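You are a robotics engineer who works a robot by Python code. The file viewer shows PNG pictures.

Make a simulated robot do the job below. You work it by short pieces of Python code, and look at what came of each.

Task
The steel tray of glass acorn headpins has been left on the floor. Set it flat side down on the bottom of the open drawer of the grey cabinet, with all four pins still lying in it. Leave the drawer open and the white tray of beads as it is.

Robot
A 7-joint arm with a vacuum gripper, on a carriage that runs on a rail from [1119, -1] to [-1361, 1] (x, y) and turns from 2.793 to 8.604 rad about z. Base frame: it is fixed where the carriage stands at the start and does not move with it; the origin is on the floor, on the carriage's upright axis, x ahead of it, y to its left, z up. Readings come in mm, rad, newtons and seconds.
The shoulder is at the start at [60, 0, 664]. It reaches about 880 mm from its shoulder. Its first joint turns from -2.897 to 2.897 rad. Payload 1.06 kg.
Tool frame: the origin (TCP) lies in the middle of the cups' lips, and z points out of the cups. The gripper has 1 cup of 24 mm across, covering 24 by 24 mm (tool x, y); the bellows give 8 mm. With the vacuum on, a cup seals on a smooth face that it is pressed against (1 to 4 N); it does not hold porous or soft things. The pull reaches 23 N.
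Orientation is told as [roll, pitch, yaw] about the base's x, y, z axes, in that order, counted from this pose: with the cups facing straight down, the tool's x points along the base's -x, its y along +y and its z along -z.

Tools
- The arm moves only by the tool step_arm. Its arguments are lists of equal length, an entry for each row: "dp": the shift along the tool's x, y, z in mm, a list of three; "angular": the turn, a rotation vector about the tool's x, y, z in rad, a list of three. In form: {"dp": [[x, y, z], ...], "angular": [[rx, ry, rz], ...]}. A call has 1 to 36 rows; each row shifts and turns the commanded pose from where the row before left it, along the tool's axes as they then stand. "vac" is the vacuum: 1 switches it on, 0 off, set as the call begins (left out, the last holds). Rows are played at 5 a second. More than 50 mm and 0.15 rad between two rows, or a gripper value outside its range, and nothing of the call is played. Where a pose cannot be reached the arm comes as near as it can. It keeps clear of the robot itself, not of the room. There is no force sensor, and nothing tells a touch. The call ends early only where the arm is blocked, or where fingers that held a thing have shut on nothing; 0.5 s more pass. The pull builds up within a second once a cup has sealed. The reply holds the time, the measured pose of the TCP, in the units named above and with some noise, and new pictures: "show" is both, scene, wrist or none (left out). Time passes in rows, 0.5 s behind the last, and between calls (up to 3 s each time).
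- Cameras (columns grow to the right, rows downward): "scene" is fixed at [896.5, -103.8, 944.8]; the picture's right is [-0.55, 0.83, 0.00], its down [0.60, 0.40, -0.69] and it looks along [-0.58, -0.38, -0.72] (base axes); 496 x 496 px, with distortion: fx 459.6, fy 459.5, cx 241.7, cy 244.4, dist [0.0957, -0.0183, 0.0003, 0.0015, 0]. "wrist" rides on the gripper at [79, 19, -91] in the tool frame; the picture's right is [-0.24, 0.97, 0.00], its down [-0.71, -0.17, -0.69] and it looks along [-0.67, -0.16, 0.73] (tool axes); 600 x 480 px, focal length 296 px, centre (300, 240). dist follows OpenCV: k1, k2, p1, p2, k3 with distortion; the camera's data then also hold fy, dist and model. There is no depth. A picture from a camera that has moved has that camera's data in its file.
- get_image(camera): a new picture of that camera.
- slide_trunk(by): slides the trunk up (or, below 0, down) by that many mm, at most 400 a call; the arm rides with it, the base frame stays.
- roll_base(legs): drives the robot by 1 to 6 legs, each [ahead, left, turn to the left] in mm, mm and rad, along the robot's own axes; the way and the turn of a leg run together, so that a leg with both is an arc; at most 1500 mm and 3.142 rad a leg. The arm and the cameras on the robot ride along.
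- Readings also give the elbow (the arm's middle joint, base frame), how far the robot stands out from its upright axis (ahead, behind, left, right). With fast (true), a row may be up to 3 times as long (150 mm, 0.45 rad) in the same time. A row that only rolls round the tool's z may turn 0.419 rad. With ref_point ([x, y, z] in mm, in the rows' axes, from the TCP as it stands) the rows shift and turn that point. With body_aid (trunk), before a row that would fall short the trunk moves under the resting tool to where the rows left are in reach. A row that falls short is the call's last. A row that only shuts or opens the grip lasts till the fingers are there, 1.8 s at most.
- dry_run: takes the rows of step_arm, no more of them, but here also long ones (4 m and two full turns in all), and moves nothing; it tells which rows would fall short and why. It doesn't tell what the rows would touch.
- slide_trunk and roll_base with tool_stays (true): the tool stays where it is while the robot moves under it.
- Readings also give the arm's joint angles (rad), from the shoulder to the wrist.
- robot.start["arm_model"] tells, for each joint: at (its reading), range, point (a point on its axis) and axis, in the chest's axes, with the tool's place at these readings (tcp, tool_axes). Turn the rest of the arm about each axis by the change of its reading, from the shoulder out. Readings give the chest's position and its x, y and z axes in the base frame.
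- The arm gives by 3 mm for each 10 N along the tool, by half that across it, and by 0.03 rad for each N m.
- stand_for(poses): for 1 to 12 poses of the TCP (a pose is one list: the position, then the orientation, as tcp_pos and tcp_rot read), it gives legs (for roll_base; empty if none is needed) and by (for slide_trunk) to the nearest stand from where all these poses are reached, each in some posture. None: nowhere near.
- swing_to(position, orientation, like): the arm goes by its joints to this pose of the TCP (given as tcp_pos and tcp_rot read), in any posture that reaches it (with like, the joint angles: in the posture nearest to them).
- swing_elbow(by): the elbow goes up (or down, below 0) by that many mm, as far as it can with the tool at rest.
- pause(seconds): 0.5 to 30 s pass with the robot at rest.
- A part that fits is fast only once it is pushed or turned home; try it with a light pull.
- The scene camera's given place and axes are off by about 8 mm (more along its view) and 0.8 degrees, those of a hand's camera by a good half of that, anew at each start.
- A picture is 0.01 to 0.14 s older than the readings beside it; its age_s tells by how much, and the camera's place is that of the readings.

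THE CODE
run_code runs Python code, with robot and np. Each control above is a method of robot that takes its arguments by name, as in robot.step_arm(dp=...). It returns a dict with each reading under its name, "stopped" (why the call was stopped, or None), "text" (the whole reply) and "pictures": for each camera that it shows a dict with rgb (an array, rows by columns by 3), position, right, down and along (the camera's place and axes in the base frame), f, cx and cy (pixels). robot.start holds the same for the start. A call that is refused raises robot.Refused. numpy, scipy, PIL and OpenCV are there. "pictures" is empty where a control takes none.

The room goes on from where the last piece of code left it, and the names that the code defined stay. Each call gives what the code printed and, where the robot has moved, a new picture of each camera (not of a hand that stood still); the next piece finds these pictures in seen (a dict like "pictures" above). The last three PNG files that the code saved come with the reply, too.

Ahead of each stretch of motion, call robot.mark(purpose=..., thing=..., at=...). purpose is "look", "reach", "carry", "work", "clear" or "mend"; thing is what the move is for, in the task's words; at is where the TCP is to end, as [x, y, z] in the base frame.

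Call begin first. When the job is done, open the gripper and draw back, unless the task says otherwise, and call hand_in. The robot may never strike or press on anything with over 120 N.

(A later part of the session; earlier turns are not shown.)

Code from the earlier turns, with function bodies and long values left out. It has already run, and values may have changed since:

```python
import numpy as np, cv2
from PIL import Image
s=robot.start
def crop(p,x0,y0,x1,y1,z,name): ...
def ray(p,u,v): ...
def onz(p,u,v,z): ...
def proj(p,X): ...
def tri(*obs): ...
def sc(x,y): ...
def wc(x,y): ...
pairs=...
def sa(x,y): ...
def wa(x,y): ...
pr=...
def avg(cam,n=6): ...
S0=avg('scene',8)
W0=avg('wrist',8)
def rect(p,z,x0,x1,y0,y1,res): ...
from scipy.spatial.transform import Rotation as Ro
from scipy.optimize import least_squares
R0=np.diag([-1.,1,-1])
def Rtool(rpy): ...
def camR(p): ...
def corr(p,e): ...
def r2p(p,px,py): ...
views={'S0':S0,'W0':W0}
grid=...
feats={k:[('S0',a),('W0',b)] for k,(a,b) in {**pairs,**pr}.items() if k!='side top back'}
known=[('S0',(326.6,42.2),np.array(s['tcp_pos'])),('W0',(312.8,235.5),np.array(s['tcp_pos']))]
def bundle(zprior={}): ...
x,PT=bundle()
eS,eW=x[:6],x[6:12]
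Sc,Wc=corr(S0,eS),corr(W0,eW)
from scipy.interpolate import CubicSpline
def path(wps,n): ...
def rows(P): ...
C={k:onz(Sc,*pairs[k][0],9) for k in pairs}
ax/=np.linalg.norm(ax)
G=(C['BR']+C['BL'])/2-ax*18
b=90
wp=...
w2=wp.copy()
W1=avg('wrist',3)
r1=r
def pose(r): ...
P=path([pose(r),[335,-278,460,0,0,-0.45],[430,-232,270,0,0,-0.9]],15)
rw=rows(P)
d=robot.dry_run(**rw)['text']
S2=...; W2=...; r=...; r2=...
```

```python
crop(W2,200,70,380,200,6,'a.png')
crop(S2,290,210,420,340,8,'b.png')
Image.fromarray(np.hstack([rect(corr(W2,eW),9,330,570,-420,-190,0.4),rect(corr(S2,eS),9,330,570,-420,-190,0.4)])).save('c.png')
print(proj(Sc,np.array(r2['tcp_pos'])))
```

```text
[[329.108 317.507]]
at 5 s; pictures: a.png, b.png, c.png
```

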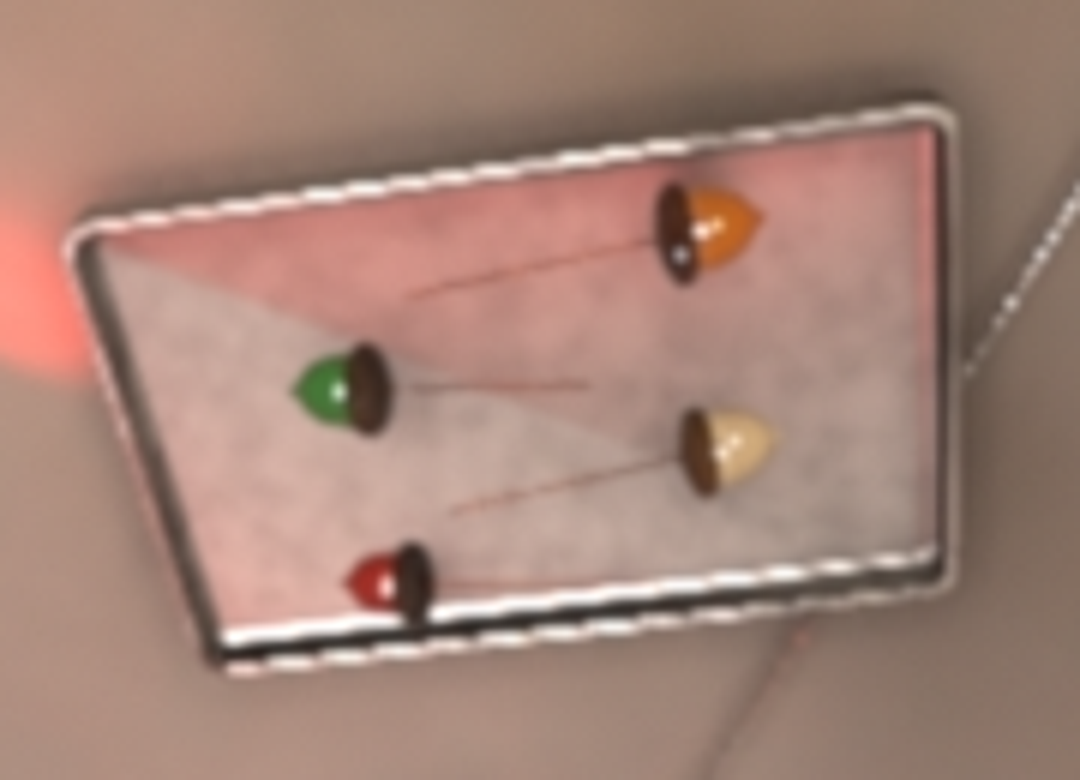

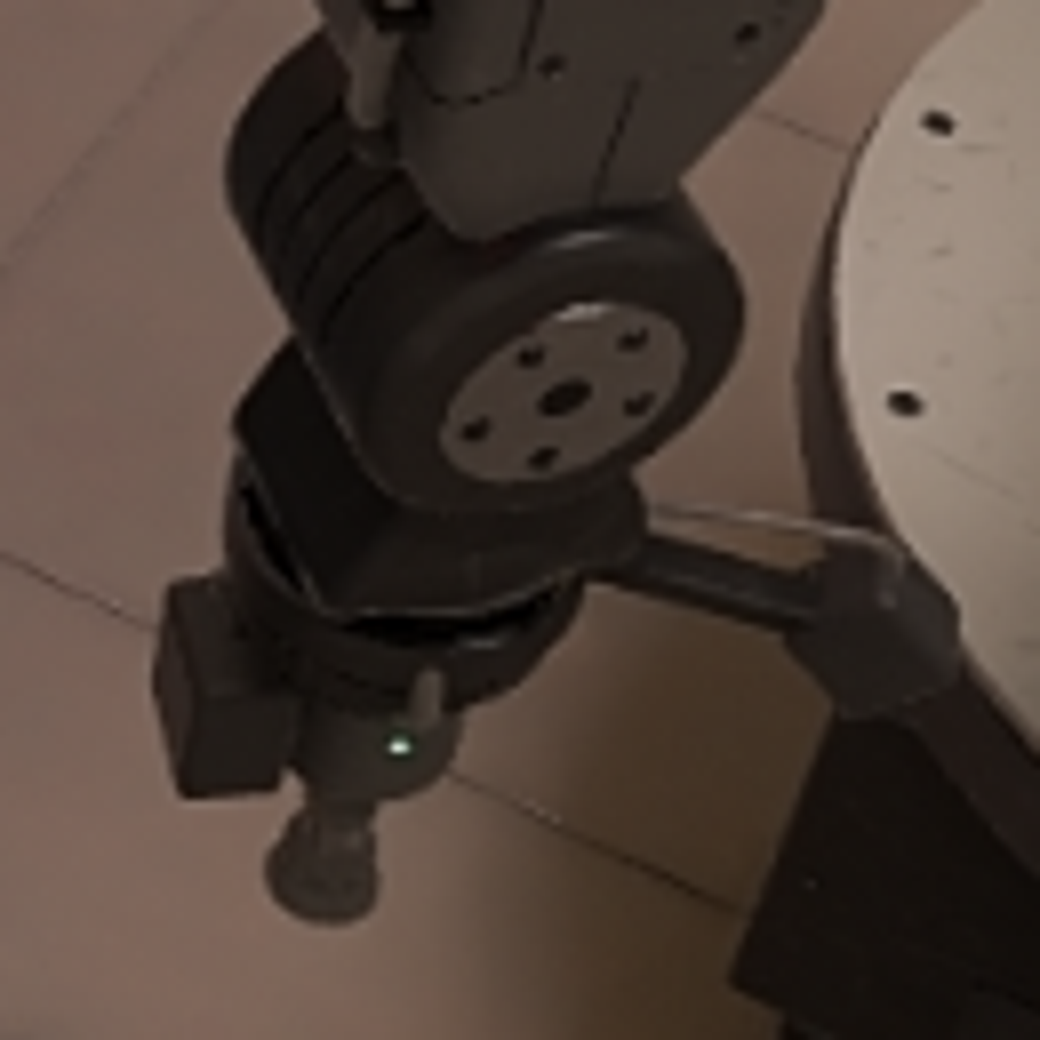

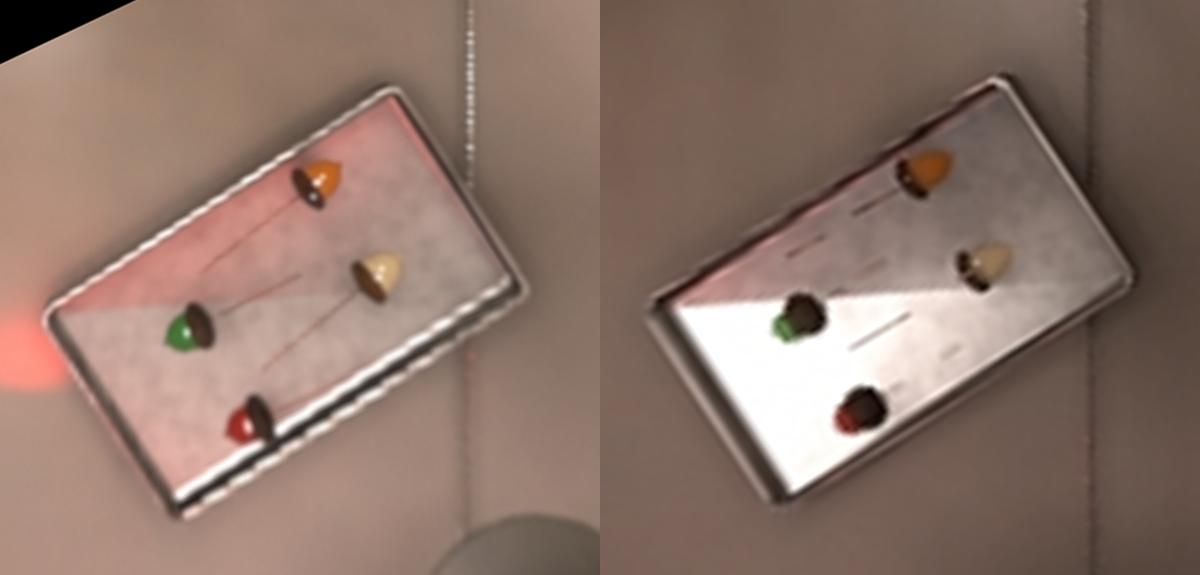

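```python
def w2(x,y): return (200+x/6-.5,70+y/6-.5)
views['W2']=W2
for k,xy in {'TL':(208,676),'TR':(62,225),'BR':(953,103),'BL':(955,590),'red':(397,582),'green':(350,390),'cream':(720,448),'amber':(700,231)}.items(): feats[k].append(('W2',w2(*xy)))
known.append(('S0',(290+322/8-.5,210+876/8-.5),np.array(r2['tcp_pos'])))
def bundle(zprior={},show=True):
    names=list(feats);wv=[k for k in views if k[0]=='W'];nb=16+6*len(wv)
    X0=np.concatenate([np.zeros(12),[185,-145,335,0],np.zeros(6*len(wv))]+[tri(*[(views[v],*uv) for v,uv in feats[n]])[0] for n in names])
    def cams(x): return {k:(corr(p,x[:6]) if k[0]=='S' else corr(p,x[6:12]+x[16+6*wv.index(k):22+6*wv.index(k)])) for k,p in views.items()}
    def res(x,show=False):
        C=cams(x)
        r=[x[:3]/np.array([5,5,8]),x[3:6]/0.009,x[6:9]/np.array([3,3,4.5]),x[9:12]/0.005,x[16:nb]/np.tile([1,1,1,.002,.002,.002],len(wv))]
        gx,gy,pt,an=x[12:16];Rz=Ro.from_rotvec([0,0,an]).as_matrix()
        for v,uv,(i,j) in grid:
            e=proj(C[v],np.array([gx,gy,0])+Rz@np.array([i*pt,j*pt,0]))[0]-uv;r.append(e/0.7)
        for v,uv,X in known:
            e=proj(C[v] if v[0]=='S' else corr(views[v],x[6:12]),X)[0]-uv;r.append(e/(1.0 if v[0]=='S' else 3))
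            if show: print('k',v,e)
        for i,n in enumerate(names):
            X=x[nb+3*i:nb+3+3*i];es=[proj(C[v],X)[0]-uv for v,uv in feats[n]];r+=[e/0.8 for e in es]
            if n in zprior: r.append([(X[2]-zprior[n][0])/zprior[n][1]])
            if show: print(n,X.round(1),np.round(np.concatenate(es),1))
        return np.concatenate(r)
    o=least_squares(res,X0,x_scale='jac',loss='soft_l1');res(o.x,show);print(o.x[:16])
    return o.x,{n:o.x[nb+3*i:nb+3+3*i] for i,n in enumerate(names)},cams(o.x)
x,PT,CC=bundle();eS,eW=x[:6],x[6:12]
for Wp,rr in ((W0,s),(W1,r1),(W2,r2)): print(Rtool(rr['tcp_rot']).T@(Wp['position']-rr['tcp_pos']), camR(Wp).T@(rr['tcp_pos']-Wp['position']))
ax=(PT['BR']+PT['BL']-PT['TL']-PT['TR'])/2;ax[2]=0;L=np.linalg.norm(ax);ax/=L;ay=np.array([-ax[1],ax[0],0])
cen=(PT['BR']+PT['BL']+PT['TL']+PT['TR'])/4
G=cen+59*ax+6*ay;print(L,cen,G,np.degrees(np.arctan2(ax[1],ax[0])))
assert np.linalg.norm(G[:2]-[492,-271])<8
P=path([pose(r2),[467,-252,150,0,0,-0.95],[G[0],G[1],40,0,0,-0.96]],11)
r=robot.step_arm(**rows(P));print(r['text']);r3=r
W3=avg('wrist',4);S3=avg('scene',4)
crop(W3,100,60,420,300,3,'a.png');crop(S3,230,300,350,430,8,'b.png')
```

```text
k S0 [0.272 0.079]
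k W0 [-1.642  1.458]
k S0 [-0.104 -0.136]
TL [ 398.3 -395.4   12.5] [-0.  -0.1 -0.3  1.3 -0.2 -0.5]
TR [ 344.5 -313.9    8.9] [ 0.   0.6  0.3 -0.2 -0.2  0.3]
BR [ 487.4 -222.6    6.4] [-0.5  0.1  1.4 -0.2 -0.1  0.1]
BL [ 541.5 -305.5    7.6] [-0.3 -0.3 -0.1  1.3 -0.  -0.6]
red [ 430.  -357.5    8.2] [ 0.1 -0.2 -0.  -0.3  0.2  0.1]
green [ 405.8 -320.4    8.9] [ 0.1 -0.2 -0.1 -0.2  0.2  0.1]
cream [ 479.6 -298.9    8.7] [-0.  -0.1 -0.  -0.2  0.1  0. ]
amber [ 455.7 -261.8    9. ] [ 0.  -0.1 -0.  -0.2  0.2  0. ]
front top outer near [ 391.5 -361.7  454.8] [-0.2 -0.1  0.2 -0.1]
front top inner near [ 392.  -376.3  453.7] [ 0.1  0.1 -0.1  0.1]
front bot outer near [ 393.  -360.8  278.8] [-0.4 -0.1  0.3 -0.2]
front top outer far [ 807.9 -359.8  452.6] [-0.1 -0.1  0.2 -0.1]
handle end near [ 514.  -321.2  366.2] [ 0.1  0.  -0.1  0. ]
handle end far [ 683.8 -318.9  370.7] [ 0.  0. -0.  0.]
upper handle end [ 518.2 -769.6  517.9] [ 0.1  0.2 -0.1  0.1]
bolt [ 341.  -135.9    9.2] [ 0. -0. -0.  0.]
[  -3.373   -0.332    1.474   -0.008    0.003    0.003   -5.813   -1.489   -0.326    0.      -0.003   -0.007  186.354 -151.196  333.438    0.003]
[ 79.6  20.7 -91.3] [ -1.512  -2.804 122.842]
[ 79.961  19.66  -91.7  ] [ -0.219  -2.902 123.21 ]
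[ 78.776  18.134 -90.273] [  0.996  -2.631 121.144]
169.29332386665584 [ 442.929 -309.353    8.83 ] [ 489.565 -272.719    8.83 ] 32.34396015802366
time_s: 7.4
tcp_pos: [489.3, -273.3, 39.8]
tcp_rot: [0.0, 0.008, -0.963]
joint angles: [0.698, 1.74, -0.012, 1.211, 0.075, 0.194, 0.197]
elbow: [414.8, -206.2, 571.5]
joints allow a turn about the tool's z of: [3.665, -4.189]
trunk travel left (down, up): [-71.0, 519.0]
robot x, y, heading: [109.2, 2.3, 0.0]
stands out: [1221.0, 1679.0, 220.0, 330.0]
chest position: [107.9, 0.4, 664.0]
chest axes: [[1.0, 0.0014, 0.0], [-0.0014, 1.0, 0.0], [0.0, 0.0, 1.0]]
at 7 s; pictures: scene, wrist, a.png, b.png
```

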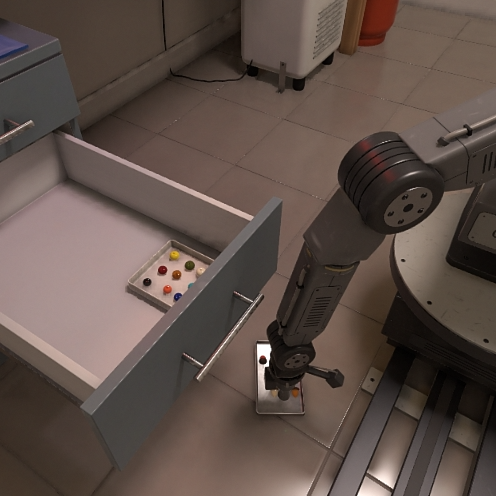

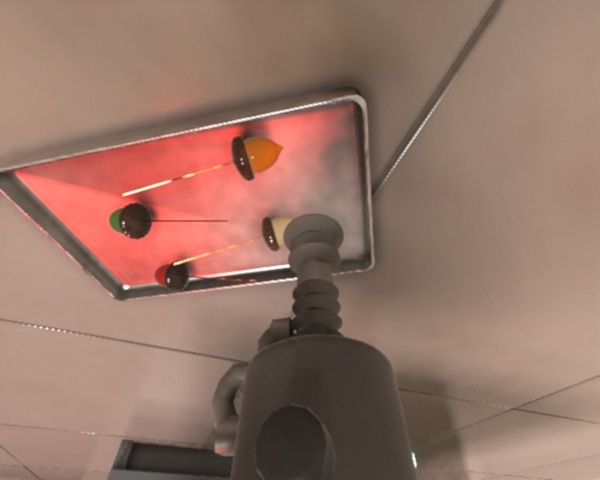

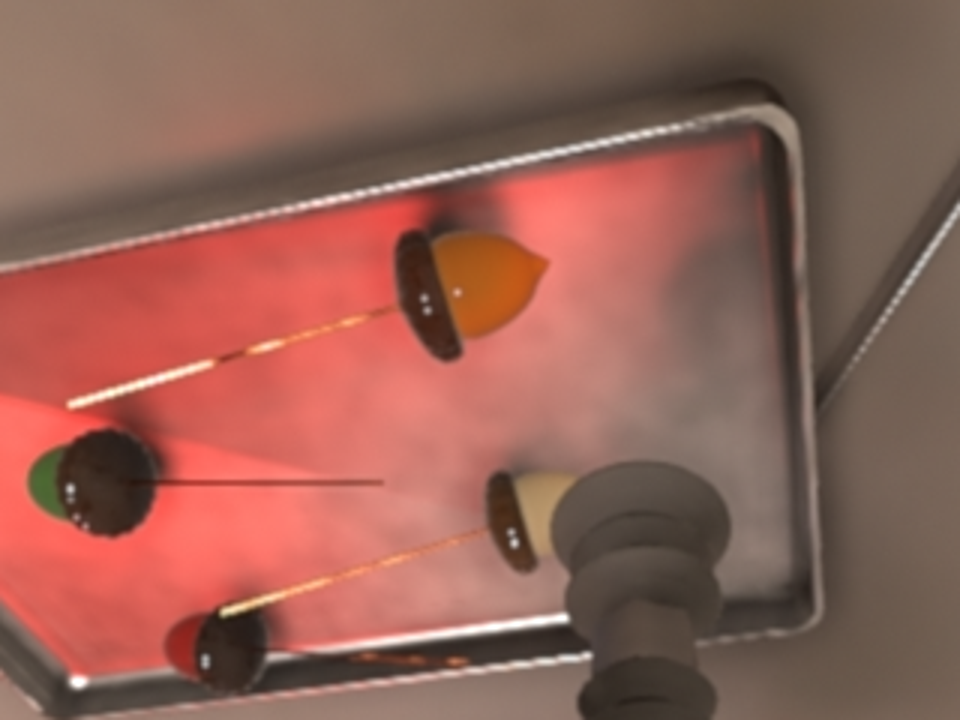

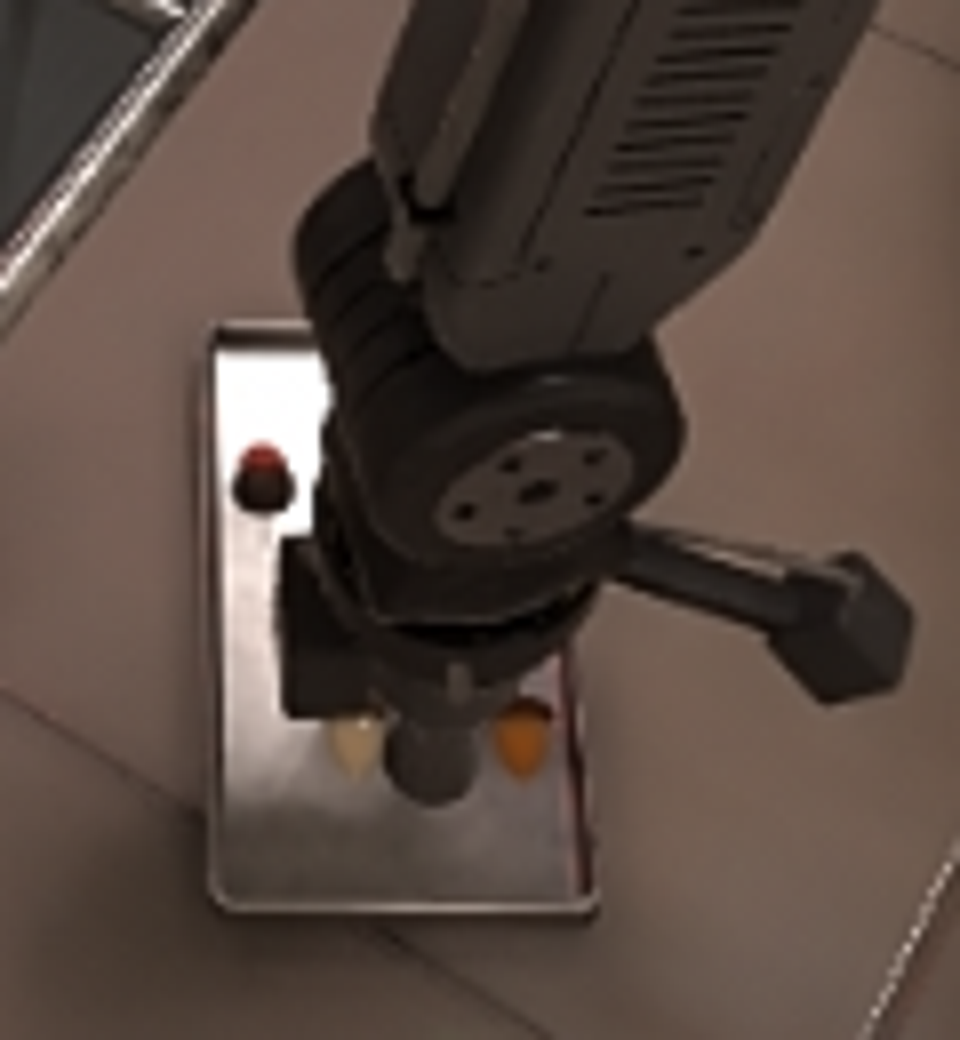

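```python
def w3(x,y): return (100+x/3-.5,60+y/3-.5)
views['W3']=W3
for k,xy in {'BR':(798,95),'BL':(825,628),'amber':(463,290)}.items(): feats[k].append(('W3',w3(*xy)))
feats['ambertip']=[('S0',sc(654,729)),('W2',w2(766,217)),('W3',w3(550,262))]
feats['creamtip']=[('S0',sc(445,727)),('W2',w2(780,438))]
feats['amberwire']=[('W2',w2(406,298)),('W3',w3(68,405))]
feats['greenwire']=[('W2',w2(590,384)),('W3',w3(384,483))]
feats['creamwire']=[('W2',w2(449,513)),('W3',w3(220,613))]
known[1]=('W0',w3(641,526),np.array(s['tcp_pos']))
known+=[('W2',w3(641,526),np.array(r2['tcp_pos'])),('W3',w3(641,526),np.array(r3['tcp_pos'])),('S0',(230+430/8-.5,300+764/8-.5),np.array(r3['tcp_pos']))]
x,PT,CC=bundle({'amberwire':(1.5,1),'greenwire':(1.5,1),'creamwire':(1.5,1)});eS,eW=x[:6],x[6:12]
def draw(p,curves,box,z,name):
    x0,y0,x1,y1=box;im=np.array(Image.fromarray(p['rgb']).crop(box).resize(((x1-x0)*z,(y1-y0)*z),Image.BICUBIC))
    for X,col in curves:
        uv=(proj(p,np.array(X,float))+.5-[x0,y0])*z;cv2.polylines(im,[uv.round().astype(np.int32)],True,col,1,cv2.LINE_AA)
    Image.fromarray(im).save(name)
th=np.linspace(0,2*np.pi,40)
def circ(c,rad=12): return np.array(c)+rad*np.stack([np.cos(th),np.sin(th),0*th],1)
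t=np.array(r3['tcp_pos'])
draw(CC['W3'],[(circ(t),(0,255,255)),(circ([t[0],t[1],1]),(0,255,0)),(circ(PT['creamtip'],1),(255,255,0))],(200,70,400,290),4,'a.png')
for k in ('creamtip','cream','ambertip','amber','BR','BL','greenwire'): d=PT[k]-t;print(k,round(d@ax,1),round(d@ay,1))
```

```text
k S0 [ 0.398 -0.649]
k W0 [-4.591  1.97 ]
k S0 [ 0.35  -0.555]
k W2 [1.783 2.391]
k W3 [2.713 0.943]
k S0 [ 0.266 -1.576]
TL [ 399.1 -395.9   11.7] [ 0.  -0.  -0.3  1.3 -0.2 -0.4]
TR [ 345.5 -314.5    8.3] [-0.   0.6  0.3 -0.2 -0.2  0.3]
BR [ 487.9 -223.6    5. ] [-0.5  0.1  1.4 -0.4 -0.2 -0.2  0.1  0.1]
BL [ 541.5 -306.3    3.6] [-0.2  0.1 -0.3  0.5 -0.5 -1.9  0.1  0.2]
red [ 430.7 -358.1    7.4] [ 0.1 -0.1 -0.  -0.3  0.2  0.1]
green [ 406.6 -321.     8.2] [ 0.1 -0.2 -0.  -0.3  0.2  0.1]
cream [ 480.2 -299.7    7.8] [-0.  -0.2 -0.  -0.2  0.2  0. ]
amber [ 457.3 -262.4    5.4] [-0.2  0.8 -0.1 -0.5  1.  -0.8 -0.3  0.3]
front top outer near [ 391.8 -362.   453.8] [-0.2 -0.1  0.2 -0.1]
front top inner near [ 392.2 -376.5  452.6] [ 0.1  0.1 -0.1  0.1]
front bot outer near [ 393.6 -361.2  278.1] [-0.4 -0.1  0.3 -0.2]
front top outer far [ 807.9 -360.8  450.7] [-0.  -0.   0.1 -0.1]
handle end near [ 514.2 -321.8  365. ] [ 0.  0. -0.  0.]
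handle end far [ 683.8 -319.7  369.1] [ 0.  0. -0.  0.]
upper handle end [ 518.7 -769.2  516.9] [ 0.2  0.7 -0.4  0.5]
bolt [ 342.1 -136.7    8.4] [-0.1  0.   0.1 -0. ]
ambertip [ 467.6 -255.9    1.5] [-0.3  0.5  0.3 -0.9 -0.2  0.2]
creamtip [ 491.2 -293.6    4.1] [-0.3 -0.4  0.2 -0.2]
amberwire [ 405.2 -304.5    2.9] [-5.   0.9  0.3 -0.5]
greenwire [ 454.1 -303.4    1.5] [ 1.7  2.3 -0.3 -0.3]
creamwire [ 431.9 -343.6    4.1] [-3.4  1.7  0.4 -0.8]
[  -3.501    0.203    2.237   -0.008    0.002    0.004   -4.494   -1.33     2.798    0.001   -0.004   -0.006  187.895 -151.817  332.839    0.002]
creamtip -9.2 -18.2
cream -21.8 -17.5
ambertip -9.0 26.3
amber -21.2 26.4
BR 25.4 42.7
BL 26.5 -55.8
greenwire -45.9 -6.6
at 7 s; pictures: a.png
```

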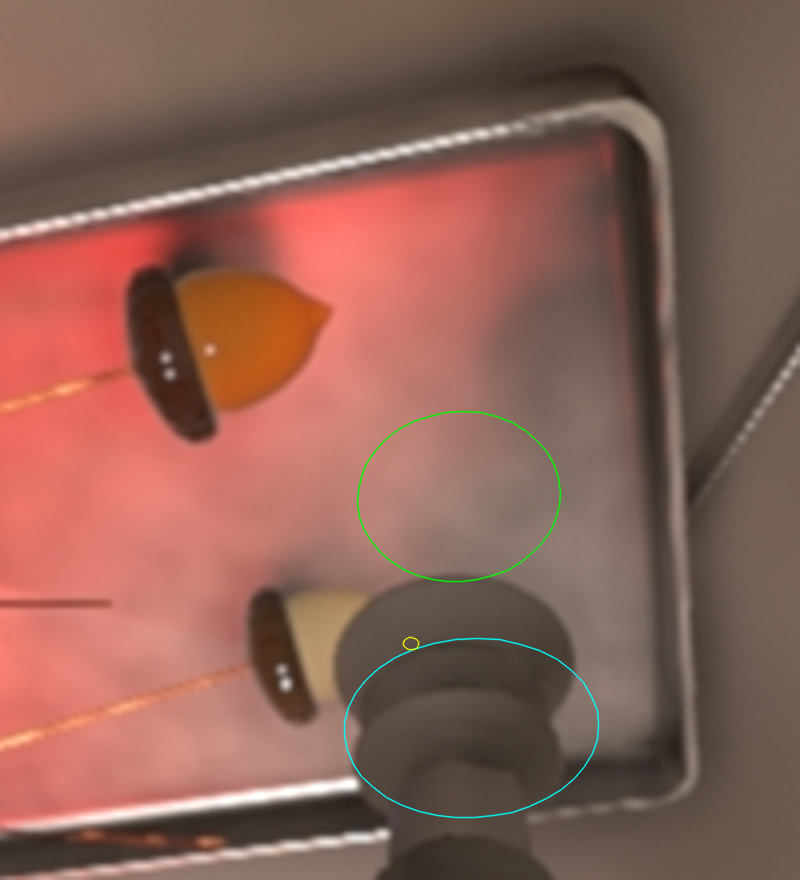

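```python
print(x[16:34].reshape(3,6))
print(W3['position'],W3['sd'],camR(W3).T@(r3['tcp_pos']-W3['position']), seen['wrist']['position'])
for k in ('amberwire','greenwire','creamwire'): feats.pop(k)
x,PT,CC=bundle();eS,eW=x[:6],x[6:12];print(x[16:34].reshape(3,6))
Wq=corr(W3,eW)
draw(Wq,[(circ(t),(0,255,255)),(circ([t[0],t[1],1]),(0,255,0)),(circ(PT['creamtip'],1),(255,255,0)),([PT[k] for k in('TL','TR','BR','BL')],(255,255,0))],(0,70,400,320),3,'a.png')
crop(W2,265,200,365,350,7,'b.png')
Image.fromarray(np.hstack([rect(corr(W2,eW),9,330,570,-420,-190,0.4),rect(Wq,9,330,570,-420,-190,0.4)])).save('c.png')
```

```text
[[-0.297 -0.111 -0.523 -0.001 -0.001 -0.001]
 [-0.127 -0.262 -0.429  0.001 -0.    -0.001]
 [-0.17  -6.544  7.363  0.001  0.     0.001]]
[ 458.7 -198.5  131.3] [0. 0. 0.] [  1.408  -3.226 122.03 ] [ 458.7 -198.5  131.3]
k S0 [ 0.166 -0.3  ]
k W0 [-5.236  1.251]
k S0 [0.194 0.056]
k W2 [1.024 1.662]
k W3 [1.944 0.237]
k S0 [ 0.184 -1.135]
TL [ 399.8 -395.4   14.3] [-0.   0.  -0.3  1.5 -0.2 -0.4]
TR [ 346.2 -314.1   10.2] [-0.   0.8  0.3 -0.1 -0.3  0.2]
BR [ 489.  -222.9    8.8] [-0.4  0.3  1.7  0.1  0.4 -0.1 -0.2  0.1]
BL [ 542.1 -305.8   11.9] [-0.2 -0.8  0.1  1.8  0.1  0.2 -0.  -0.3]
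red [ 431.3 -357.7    9.9] [ 0.1 -0.  -0.  -0.2  0.1  0.1]
green [ 407.3 -320.6   10.6] [ 0.1 -0.1 -0.1 -0.1  0.1  0. ]
cream [ 480.7 -299.3   10.6] [-0.  -0.1 -0.  -0.1  0.1  0. ]
amber [ 456.8 -262.4   11.5] [ 0.  -0.3  0.  -0.1 -0.1  0.2  0.1 -0.1]
front top outer near [ 391.8 -361.6  455.4] [-0.2 -0.1  0.1 -0.1]
front top inner near [ 392.3 -376.1  454.3] [ 0.2  0.1 -0.1  0.1]
front bot outer near [ 393.6 -360.8  279.9] [-0.4 -0.1  0.3 -0.2]
front top outer far [ 807.  -360.2  453.6] [-0.1 -0.1  0.2 -0.2]
handle end near [ 514.2 -321.4  367.1] [ 0.  0. -0.  0.]
handle end far [ 683.4 -319.3  371.8] [ 0.  0. -0.  0.]
upper handle end [ 517.8 -768.5  518.7] [ 0.1  0.3 -0.2  0.2]
bolt [ 342.5 -136.6   10.8] [ 0. -0. -0.  0.]
ambertip [ 467.5 -255.8    7.4] [-0.1 -0.4 -0.2 -0.   0.2 -0. ]
creamtip [ 491.8 -293.1    7.2] [-0.3 -0.3  0.1 -0.2]
[  -2.735   -1.796    2.652   -0.009    0.002    0.005   -4.278   -1.318    0.825   -0.001   -0.004   -0.006  188.212 -151.784  332.855    0.003]
[[-0.278 -0.168 -0.174 -0.    -0.001 -0.001]
 [ 0.175  0.091 -0.166  0.     0.     0.   ]
 [-0.191 -1.496  0.415  0.001 -0.    -0.   ]]
at 7 s; pictures: a.png, b.png, c.png
```

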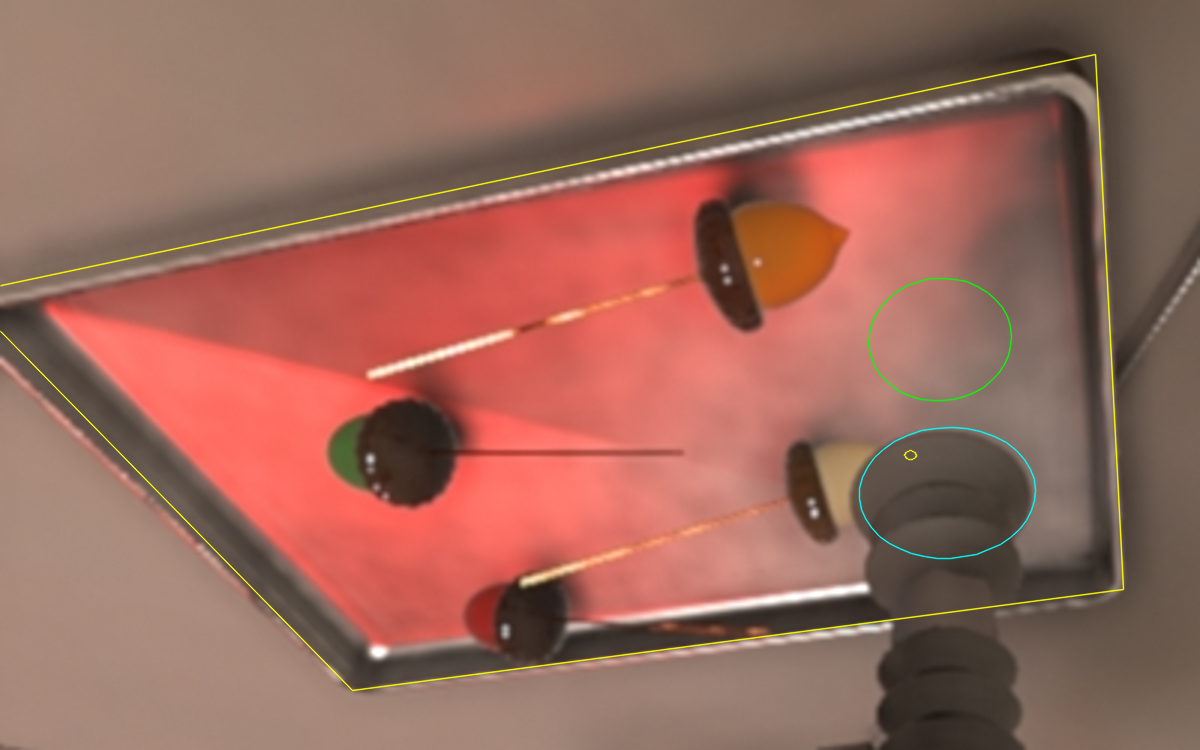

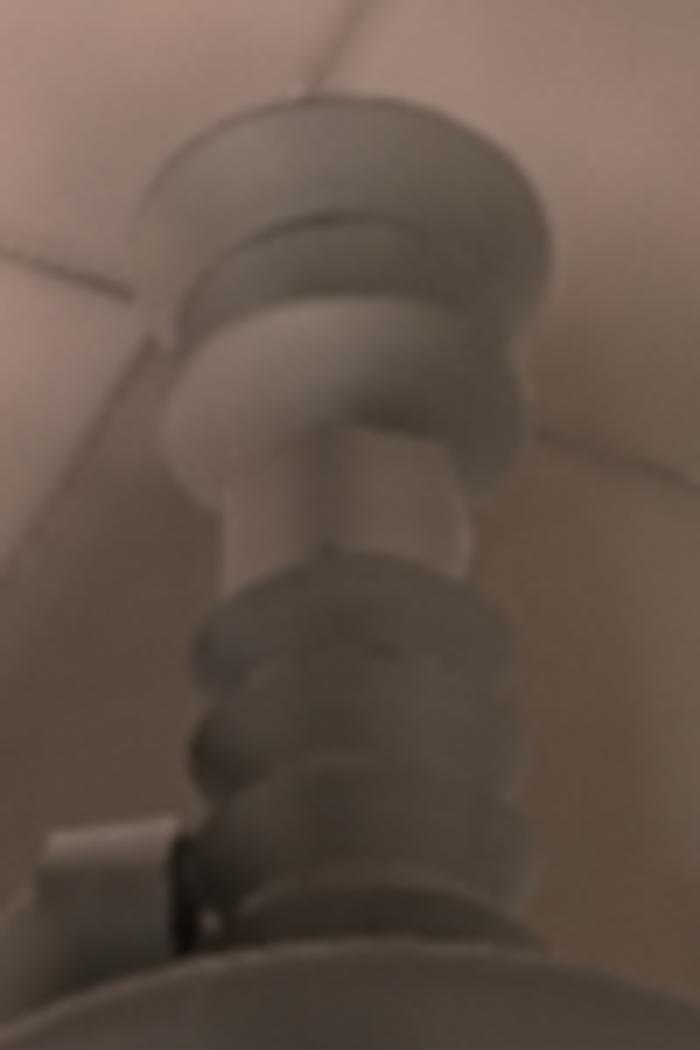

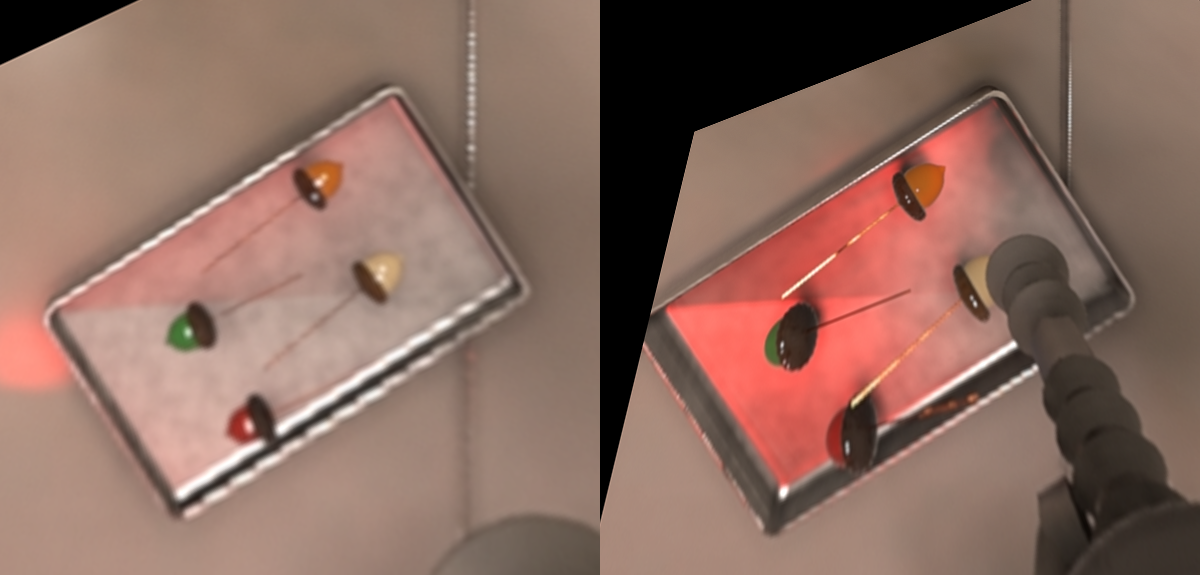

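```python
print(tri((CC['W2'],*w2(590,384)),(CC['W3'],*w3(384,483))))
G=t-3*ax-1*ay;G[2]=-2.5
robot.mark(purpose="reach",thing="steel tray of glass acorn headpins",at=G.tolist())
P=path([np.r_[t,0,0,-0.96],np.r_[G,0,0,-0.96]],7)
r=robot.step_arm(**rows(P),vac=1);print(r['text']);r4=r
W4=avg('wrist',3);S4=avg('scene',3)
crop(W4,150,100,450,350,4,'a.png');crop(S4,230,300,350,430,8,'b.png')
```

```text
(array([ 451.8, -297.7,   14.8]), [2.0, 2.0])
time_s: 9.1
tcp_pos: [488.5, -276.8, 2.1]
tcp_rot: [0.002, 0.002, -0.966]
joint angles: [0.703, 1.878, -0.016, 1.025, 0.075, 0.241, 0.195]
elbow: [400.5, -195.5, 530.5]
joints allow a turn about the tool's z of: [3.491, -4.014]
trunk travel left (down, up): [-71.0, 519.0]
robot x, y, heading: [109.2, 2.3, 0.0]
stands out: [1221.0, 1679.0, 220.0, 333.0]
chest position: [107.5, 0.6, 664.3]
chest axes: [[1.0, 0.0016, 0.0006], [-0.0016, 1.0, -0.0004], [-0.0006, 0.0004, 1.0]]
at 9 s; pictures: scene, wrist, a.png, b.png
```

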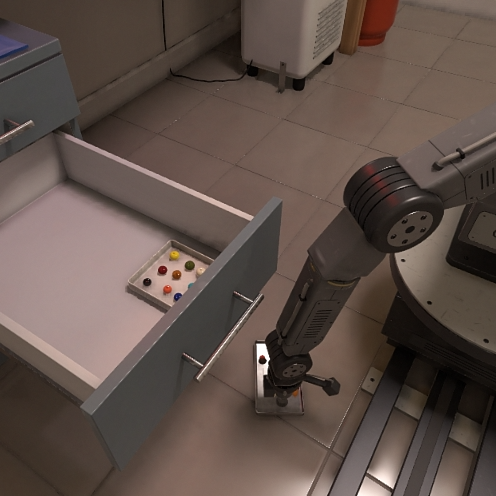

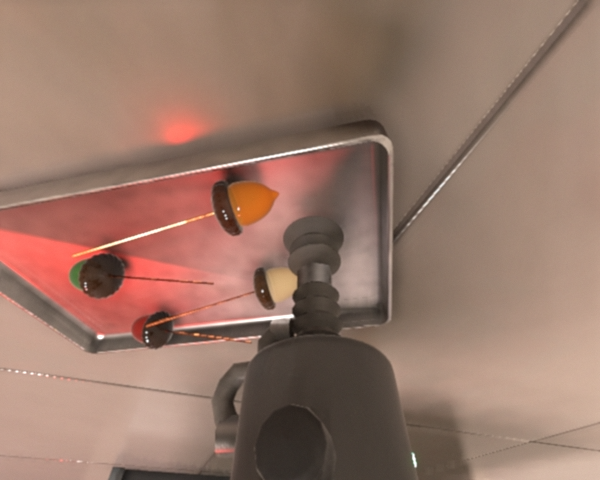

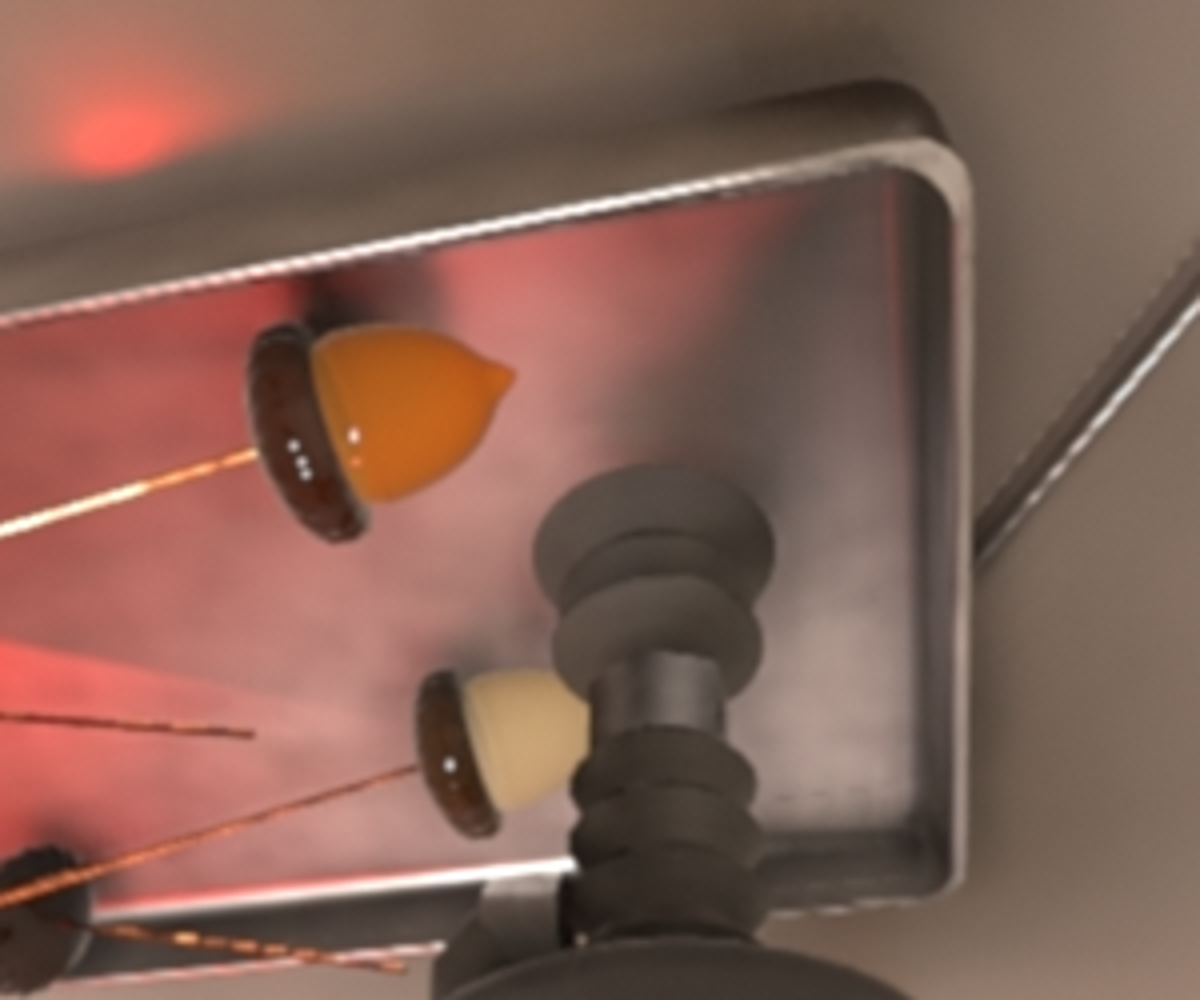

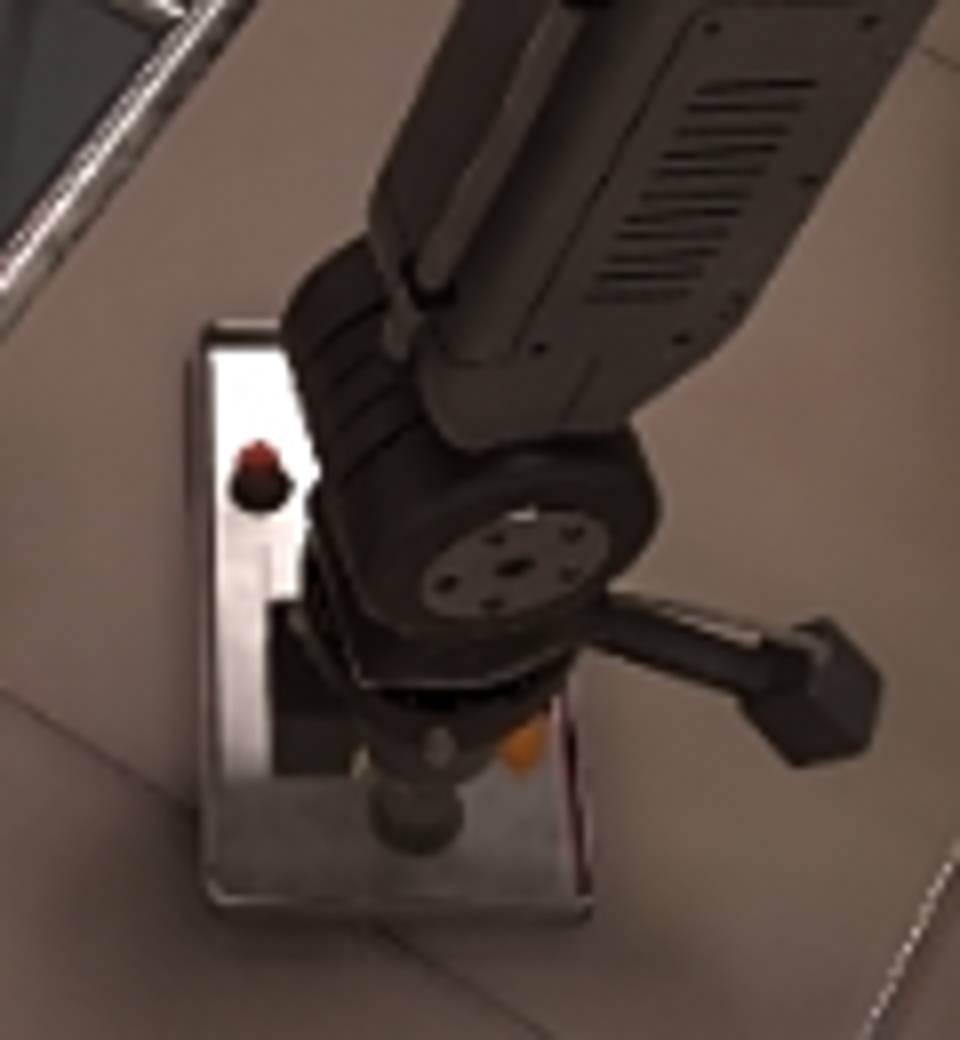

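```python
robot.mark(purpose="carry",thing="steel tray of glass acorn headpins",at=[680.,-490.,308.])
dz=[0.5,1.5,2.5,3.5,5,6.5,6.5,5,2]
r=robot.step_arm(dp=[[0,0,-d] for d in dz],angular=[[0,0,0]]*len(dz));print(r['text']);r5=r
W5=avg('wrist',3);S5=avg('scene',3)
Image.fromarray(np.vstack([W4['rgb'][100:380,:450],W5['rgb'][100:380,:450]])).resize((900,1120),Image.BICUBIC).save('a.png');crop(S5,230,300,350,430,8,'b.png')
```

```text
time_s: 11.4
tcp_pos: [488.0, -276.1, 30.7]
tcp_rot: [0.004, 0.004, -0.965]
joint angles: [0.707, 1.775, -0.012, 1.166, 0.073, 0.204, 0.188]
elbow: [409.1, -204.8, 560.9]
joints allow a turn about the tool's z of: [3.665, -4.014]
trunk travel left (down, up): [-71.0, 519.0]
robot x, y, heading: [109.2, 2.3, 0.0]
stands out: [1221.0, 1679.0, 220.0, 333.0]
chest position: [107.9, 0.4, 664.0]
chest axes: [[1.0, 0.0014, 0.0], [-0.0014, 1.0, 0.0], [0.0, 0.0, 1.0]]
at 11 s; pictures: scene, wrist, a.png, b.png
```

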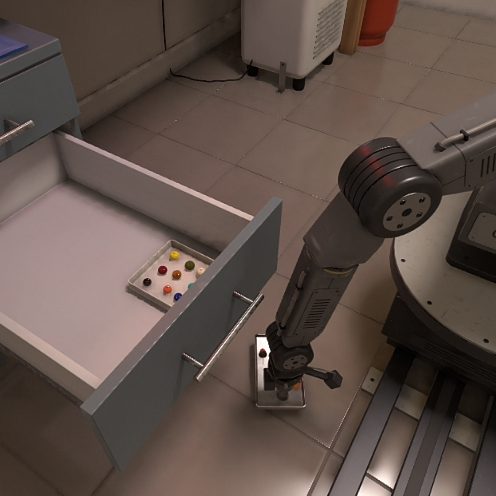

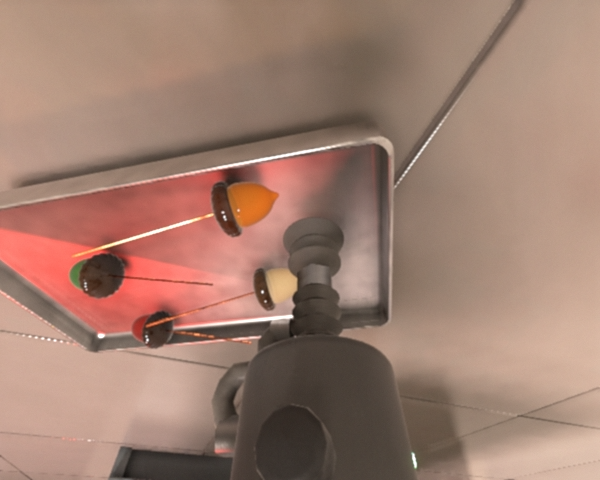

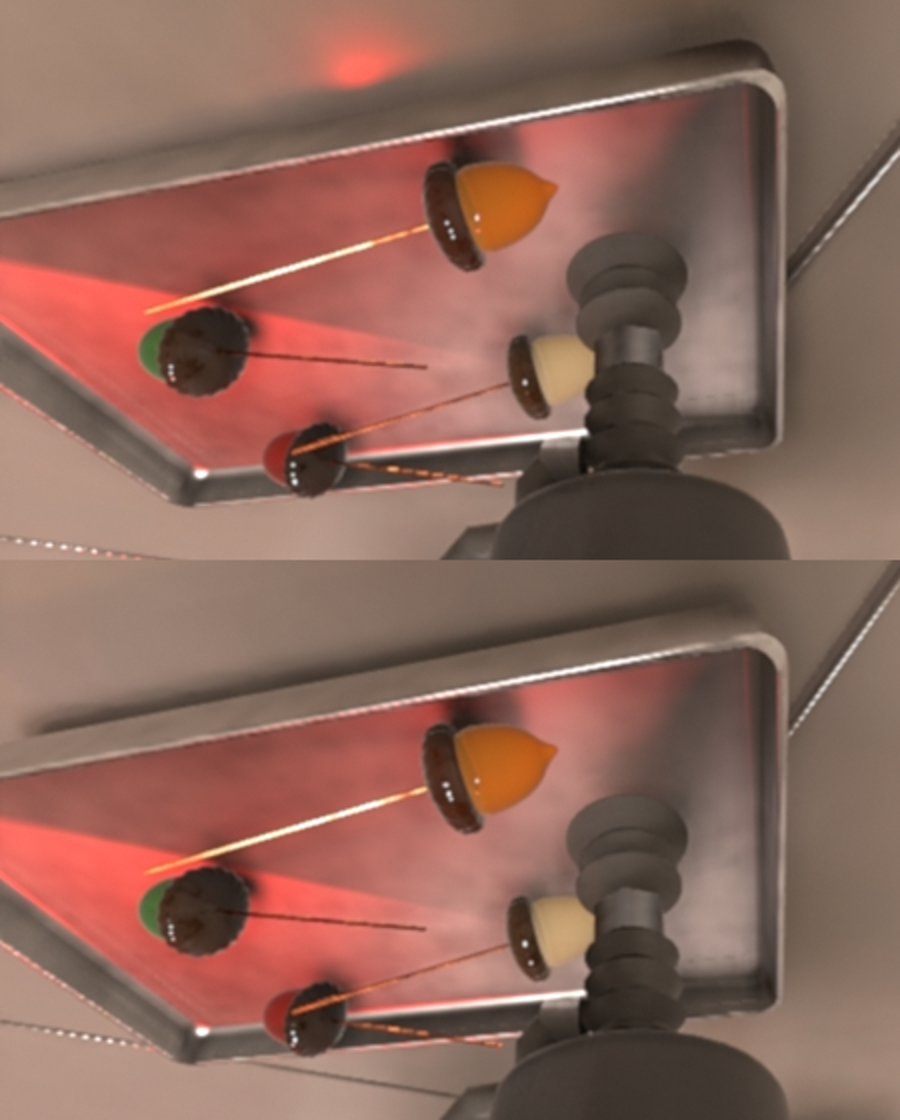

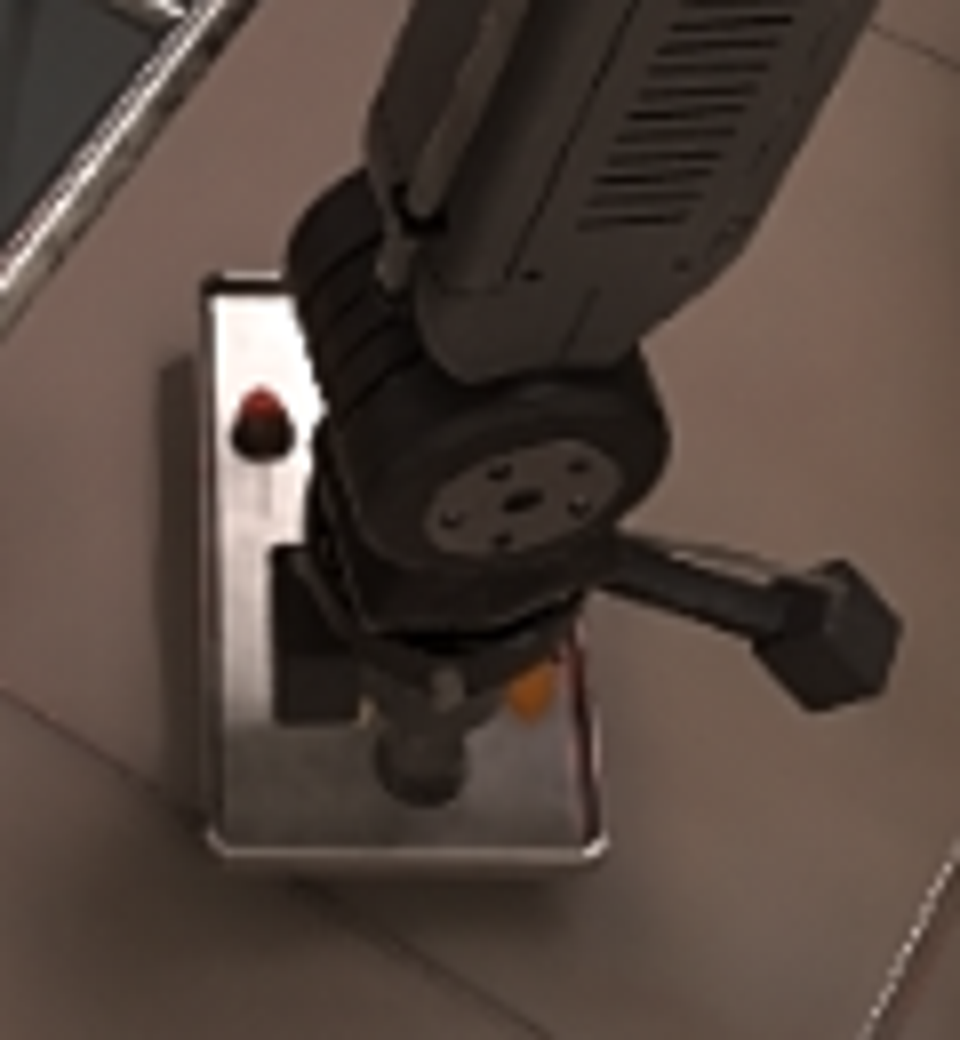

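```python
gl,gt=np.meshgrid(np.linspace(-143,29,30),np.linspace(-55,44,18))
TRp=gl.reshape(-1,1)*ax+gt.reshape(-1,1)*ay
TRp=np.vstack([TRp+[0,0,-3],TRp+[0,0,12]])
def traypts(q): return q[:3]+TRp@Ro.from_rotvec([0,0,q[5]+0.963]).as_matrix().T
def dbox(X,lo,hi): return np.linalg.norm(np.maximum(np.maximum(np.array(lo)-X,X-np.array(hi)),0),axis=1).min()
q0=np.r_[r5['tcp_pos'],0,0,-0.963]
P=path([q0,[466,-238,150,0,0,-0.963],[455,-215,300,0,0,-0.963],[460,-215,430,0,0,-0.93],[478,-265,505,0,0,-0.72],[500,-375,520,0,0,-0.3],[512,-490,500,0,0,0.044]],36)
for q in P:
    X=traypts(q);A=q[:3]+np.outer(np.linspace(45,240,20),[0,0,1])
    tt=np.hypot(np.maximum(np.hypot(X[:,0]-108,X[:,1])-222,0),np.maximum(X[:,2]-230,0)).min()
    print(q[[0,1,2,5]].round(2),'drawer %.0f handle %.0f turntable %.0f column %.0f | hand axis: drawer %.0f handle %.0f'%(dbox(X,[390,-900,276],[810,-358,457]),dbox(X,[512,-360,360],[686,-313,376]),tt,dbox(X,[0,-100,0],[260,100,750]),dbox(A,[390,-900,276],[810,-358,457]),dbox(A,[512,-360,360],[686,-313,376])))
rw=rows(P);print(np.linalg.norm(rw['dp'],axis=1).max(),np.abs(rw['angular']).max(),np.abs(np.diff(P[:,:3],2,axis=0)).max(0)*25)
print(robot.dry_run(**rw)['text'])
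```

```text
[ 488.   -276.1    30.7    -0.96] drawer 233 handle 317 turntable 172 column 227 | hand axis: drawer 82 handle 100
[ 487.63 -275.47   32.45   -0.96] drawer 232 handle 316 turntable 171 column 226 | hand axis: drawer 83 handle 98
[ 486.55 -273.58   37.67   -0.96] drawer 226 handle 310 turntable 169 column 224 | hand axis: drawer 84 handle 95
[ 484.77 -270.49   46.25   -0.96] drawer 218 handle 302 turntable 165 column 220 | hand axis: drawer 88 handle 89
[ 482.34 -266.29   58.02   -0.96] drawer 206 handle 290 turntable 160 column 215 | hand axis: drawer 92 handle 83
[ 479.37 -261.14   72.75   -0.96] drawer 191 handle 275 turntable 154 column 209 | hand axis: drawer 97 handle 77
[ 475.98 -255.26   90.15   -0.96] drawer 174 handle 258 turntable 148 column 203 | hand axis: drawer 103 handle 74
[ 472.35 -248.97  109.93   -0.96] drawer 154 handle 239 turntable 141 column 195 | hand axis: drawer 109 handle 76
[ 468.7  -242.67  131.72   -0.96] drawer 132 handle 218 turntable 133 column 188 | hand axis: drawer 115 handle 83
[ 465.3  -236.79  155.17   -0.96] drawer 109 handle 196 turntable 127 column 181 | hand axis: drawer 121 handle 89
[ 462.35 -231.68  179.83   -0.96] drawer 85 handle 173 turntable 121 column 176 | hand axis: drawer 126 handle 95
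[ 459.92 -227.33  205.19   -0.96] drawer 61 handle 150 turntable 116 column 171 | hand axis: drawer 131 handle 100
[ 458.01 -223.6   230.81   -0.96] drawer 40 handle 127 turntable 112 column 167 | hand axis: drawer 134 handle 104
[ 456.56 -220.28  256.63   -0.96] drawer 26 handle 106 turntable 111 column 163 | hand axis: drawer 138 handle 108
[ 455.51 -217.12  282.61   -0.96] drawer 29 handle 86 turntable 117 column 160 | hand axis: drawer 141 handle 111
[ 454.8  -213.92  308.71   -0.96] drawer 32 handle 71 turntable 127 column 156 | hand axis: drawer 144 handle 114
[ 454.49 -210.85  334.88   -0.97] drawer 36 handle 63 turntable 142 column 153 | hand axis: drawer 147 handle 117
[ 454.76 -208.78  361.01   -0.97] drawer 37 handle 64 turntable 161 column 151 | hand axis: drawer 149 handle 123
[ 455.83 -208.6   387.02   -0.96] drawer 36 handle 64 turntable 183 column 152 | hand axis: drawer 149 handle 131
[ 457.92 -211.21  412.81   -0.95] drawer 31 handle 69 turntable 208 column 157 | hand axis: drawer 147 handle 141
[ 461.23 -217.52  438.27   -0.92] drawer 20 handle 79 turntable 235 column 168 | hand axis: drawer 143 handle 152
[ 465.73 -227.99  462.71   -0.87] drawer 4 handle 93 turntable 265 column 183 | hand axis: drawer 140 handle 163
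[ 471.06 -242.47  484.52   -0.81] drawer 25 handle 109 turntable 296 column 202 | hand axis: drawer 136 handle 174
[ 476.78 -260.7   502.02   -0.74] drawer 42 handle 123 turntable 323 column 223 | hand axis: drawer 133 handle 182
[ 482.51 -282.4   513.76   -0.65] drawer 54 handle 135 turntable 346 column 244 | hand axis: drawer 127 handle 188
[ 488.01 -306.81  520.09   -0.55] drawer 60 handle 141 turntable 362 column 261 | hand axis: drawer 120 handle 191
[ 493.12 -332.91  522.22   -0.45] drawer 62 handle 143 turntable 375 column 280 | hand axis: drawer 113 handle 192
[ 497.63 -359.32  521.39   -0.35] drawer 61 handle 142 turntable 386 column 300 | hand axis: drawer 109 handle 191
[ 501.33 -384.54  518.93   -0.27] drawer 59 handle 140 turntable 397 column 320 | hand axis: drawer 107 handle 190
[ 504.23 -407.67  515.77   -0.19] drawer 56 handle 138 turntable 408 column 340 | hand axis: drawer 104 handle 191
[ 506.49 -428.42  512.32   -0.13] drawer 52 handle 139 turntable 418 column 359 | hand axis: drawer 100 handle 194
[ 508.25 -446.54  508.94   -0.08] drawer 49 handle 142 turntable 427 column 375 | hand axis: drawer 97 handle 198
[ 509.62 -461.79  505.89   -0.03] drawer 46 handle 146 turntable 435 column 390 | hand axis: drawer 94 handle 202
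[ 510.66 -473.95  503.38   -0.  ] drawer 43 handle 151 turntable 441 column 401 | hand axis: drawer 91 handle 207
[ 511.4  -482.81  501.52    0.02] drawer 42 handle 154 turntable 446 column 410 | hand axis: drawer 90 handle 210
[ 511.85 -488.19  500.38    0.04] drawer 40 handle 157 turntable 449 column 415 | hand axis: drawer 88 handle 212
[ 512.   -490.    500.      0.04] drawer 40 handle 158 turntable 451 column 417 | hand axis: drawer 88 handle 213
26.970753101030038 0.10047807595137001 [ 30.543 104.287 144.165]
every row is in reach
at 11 s; pictures: scene, wrist
```

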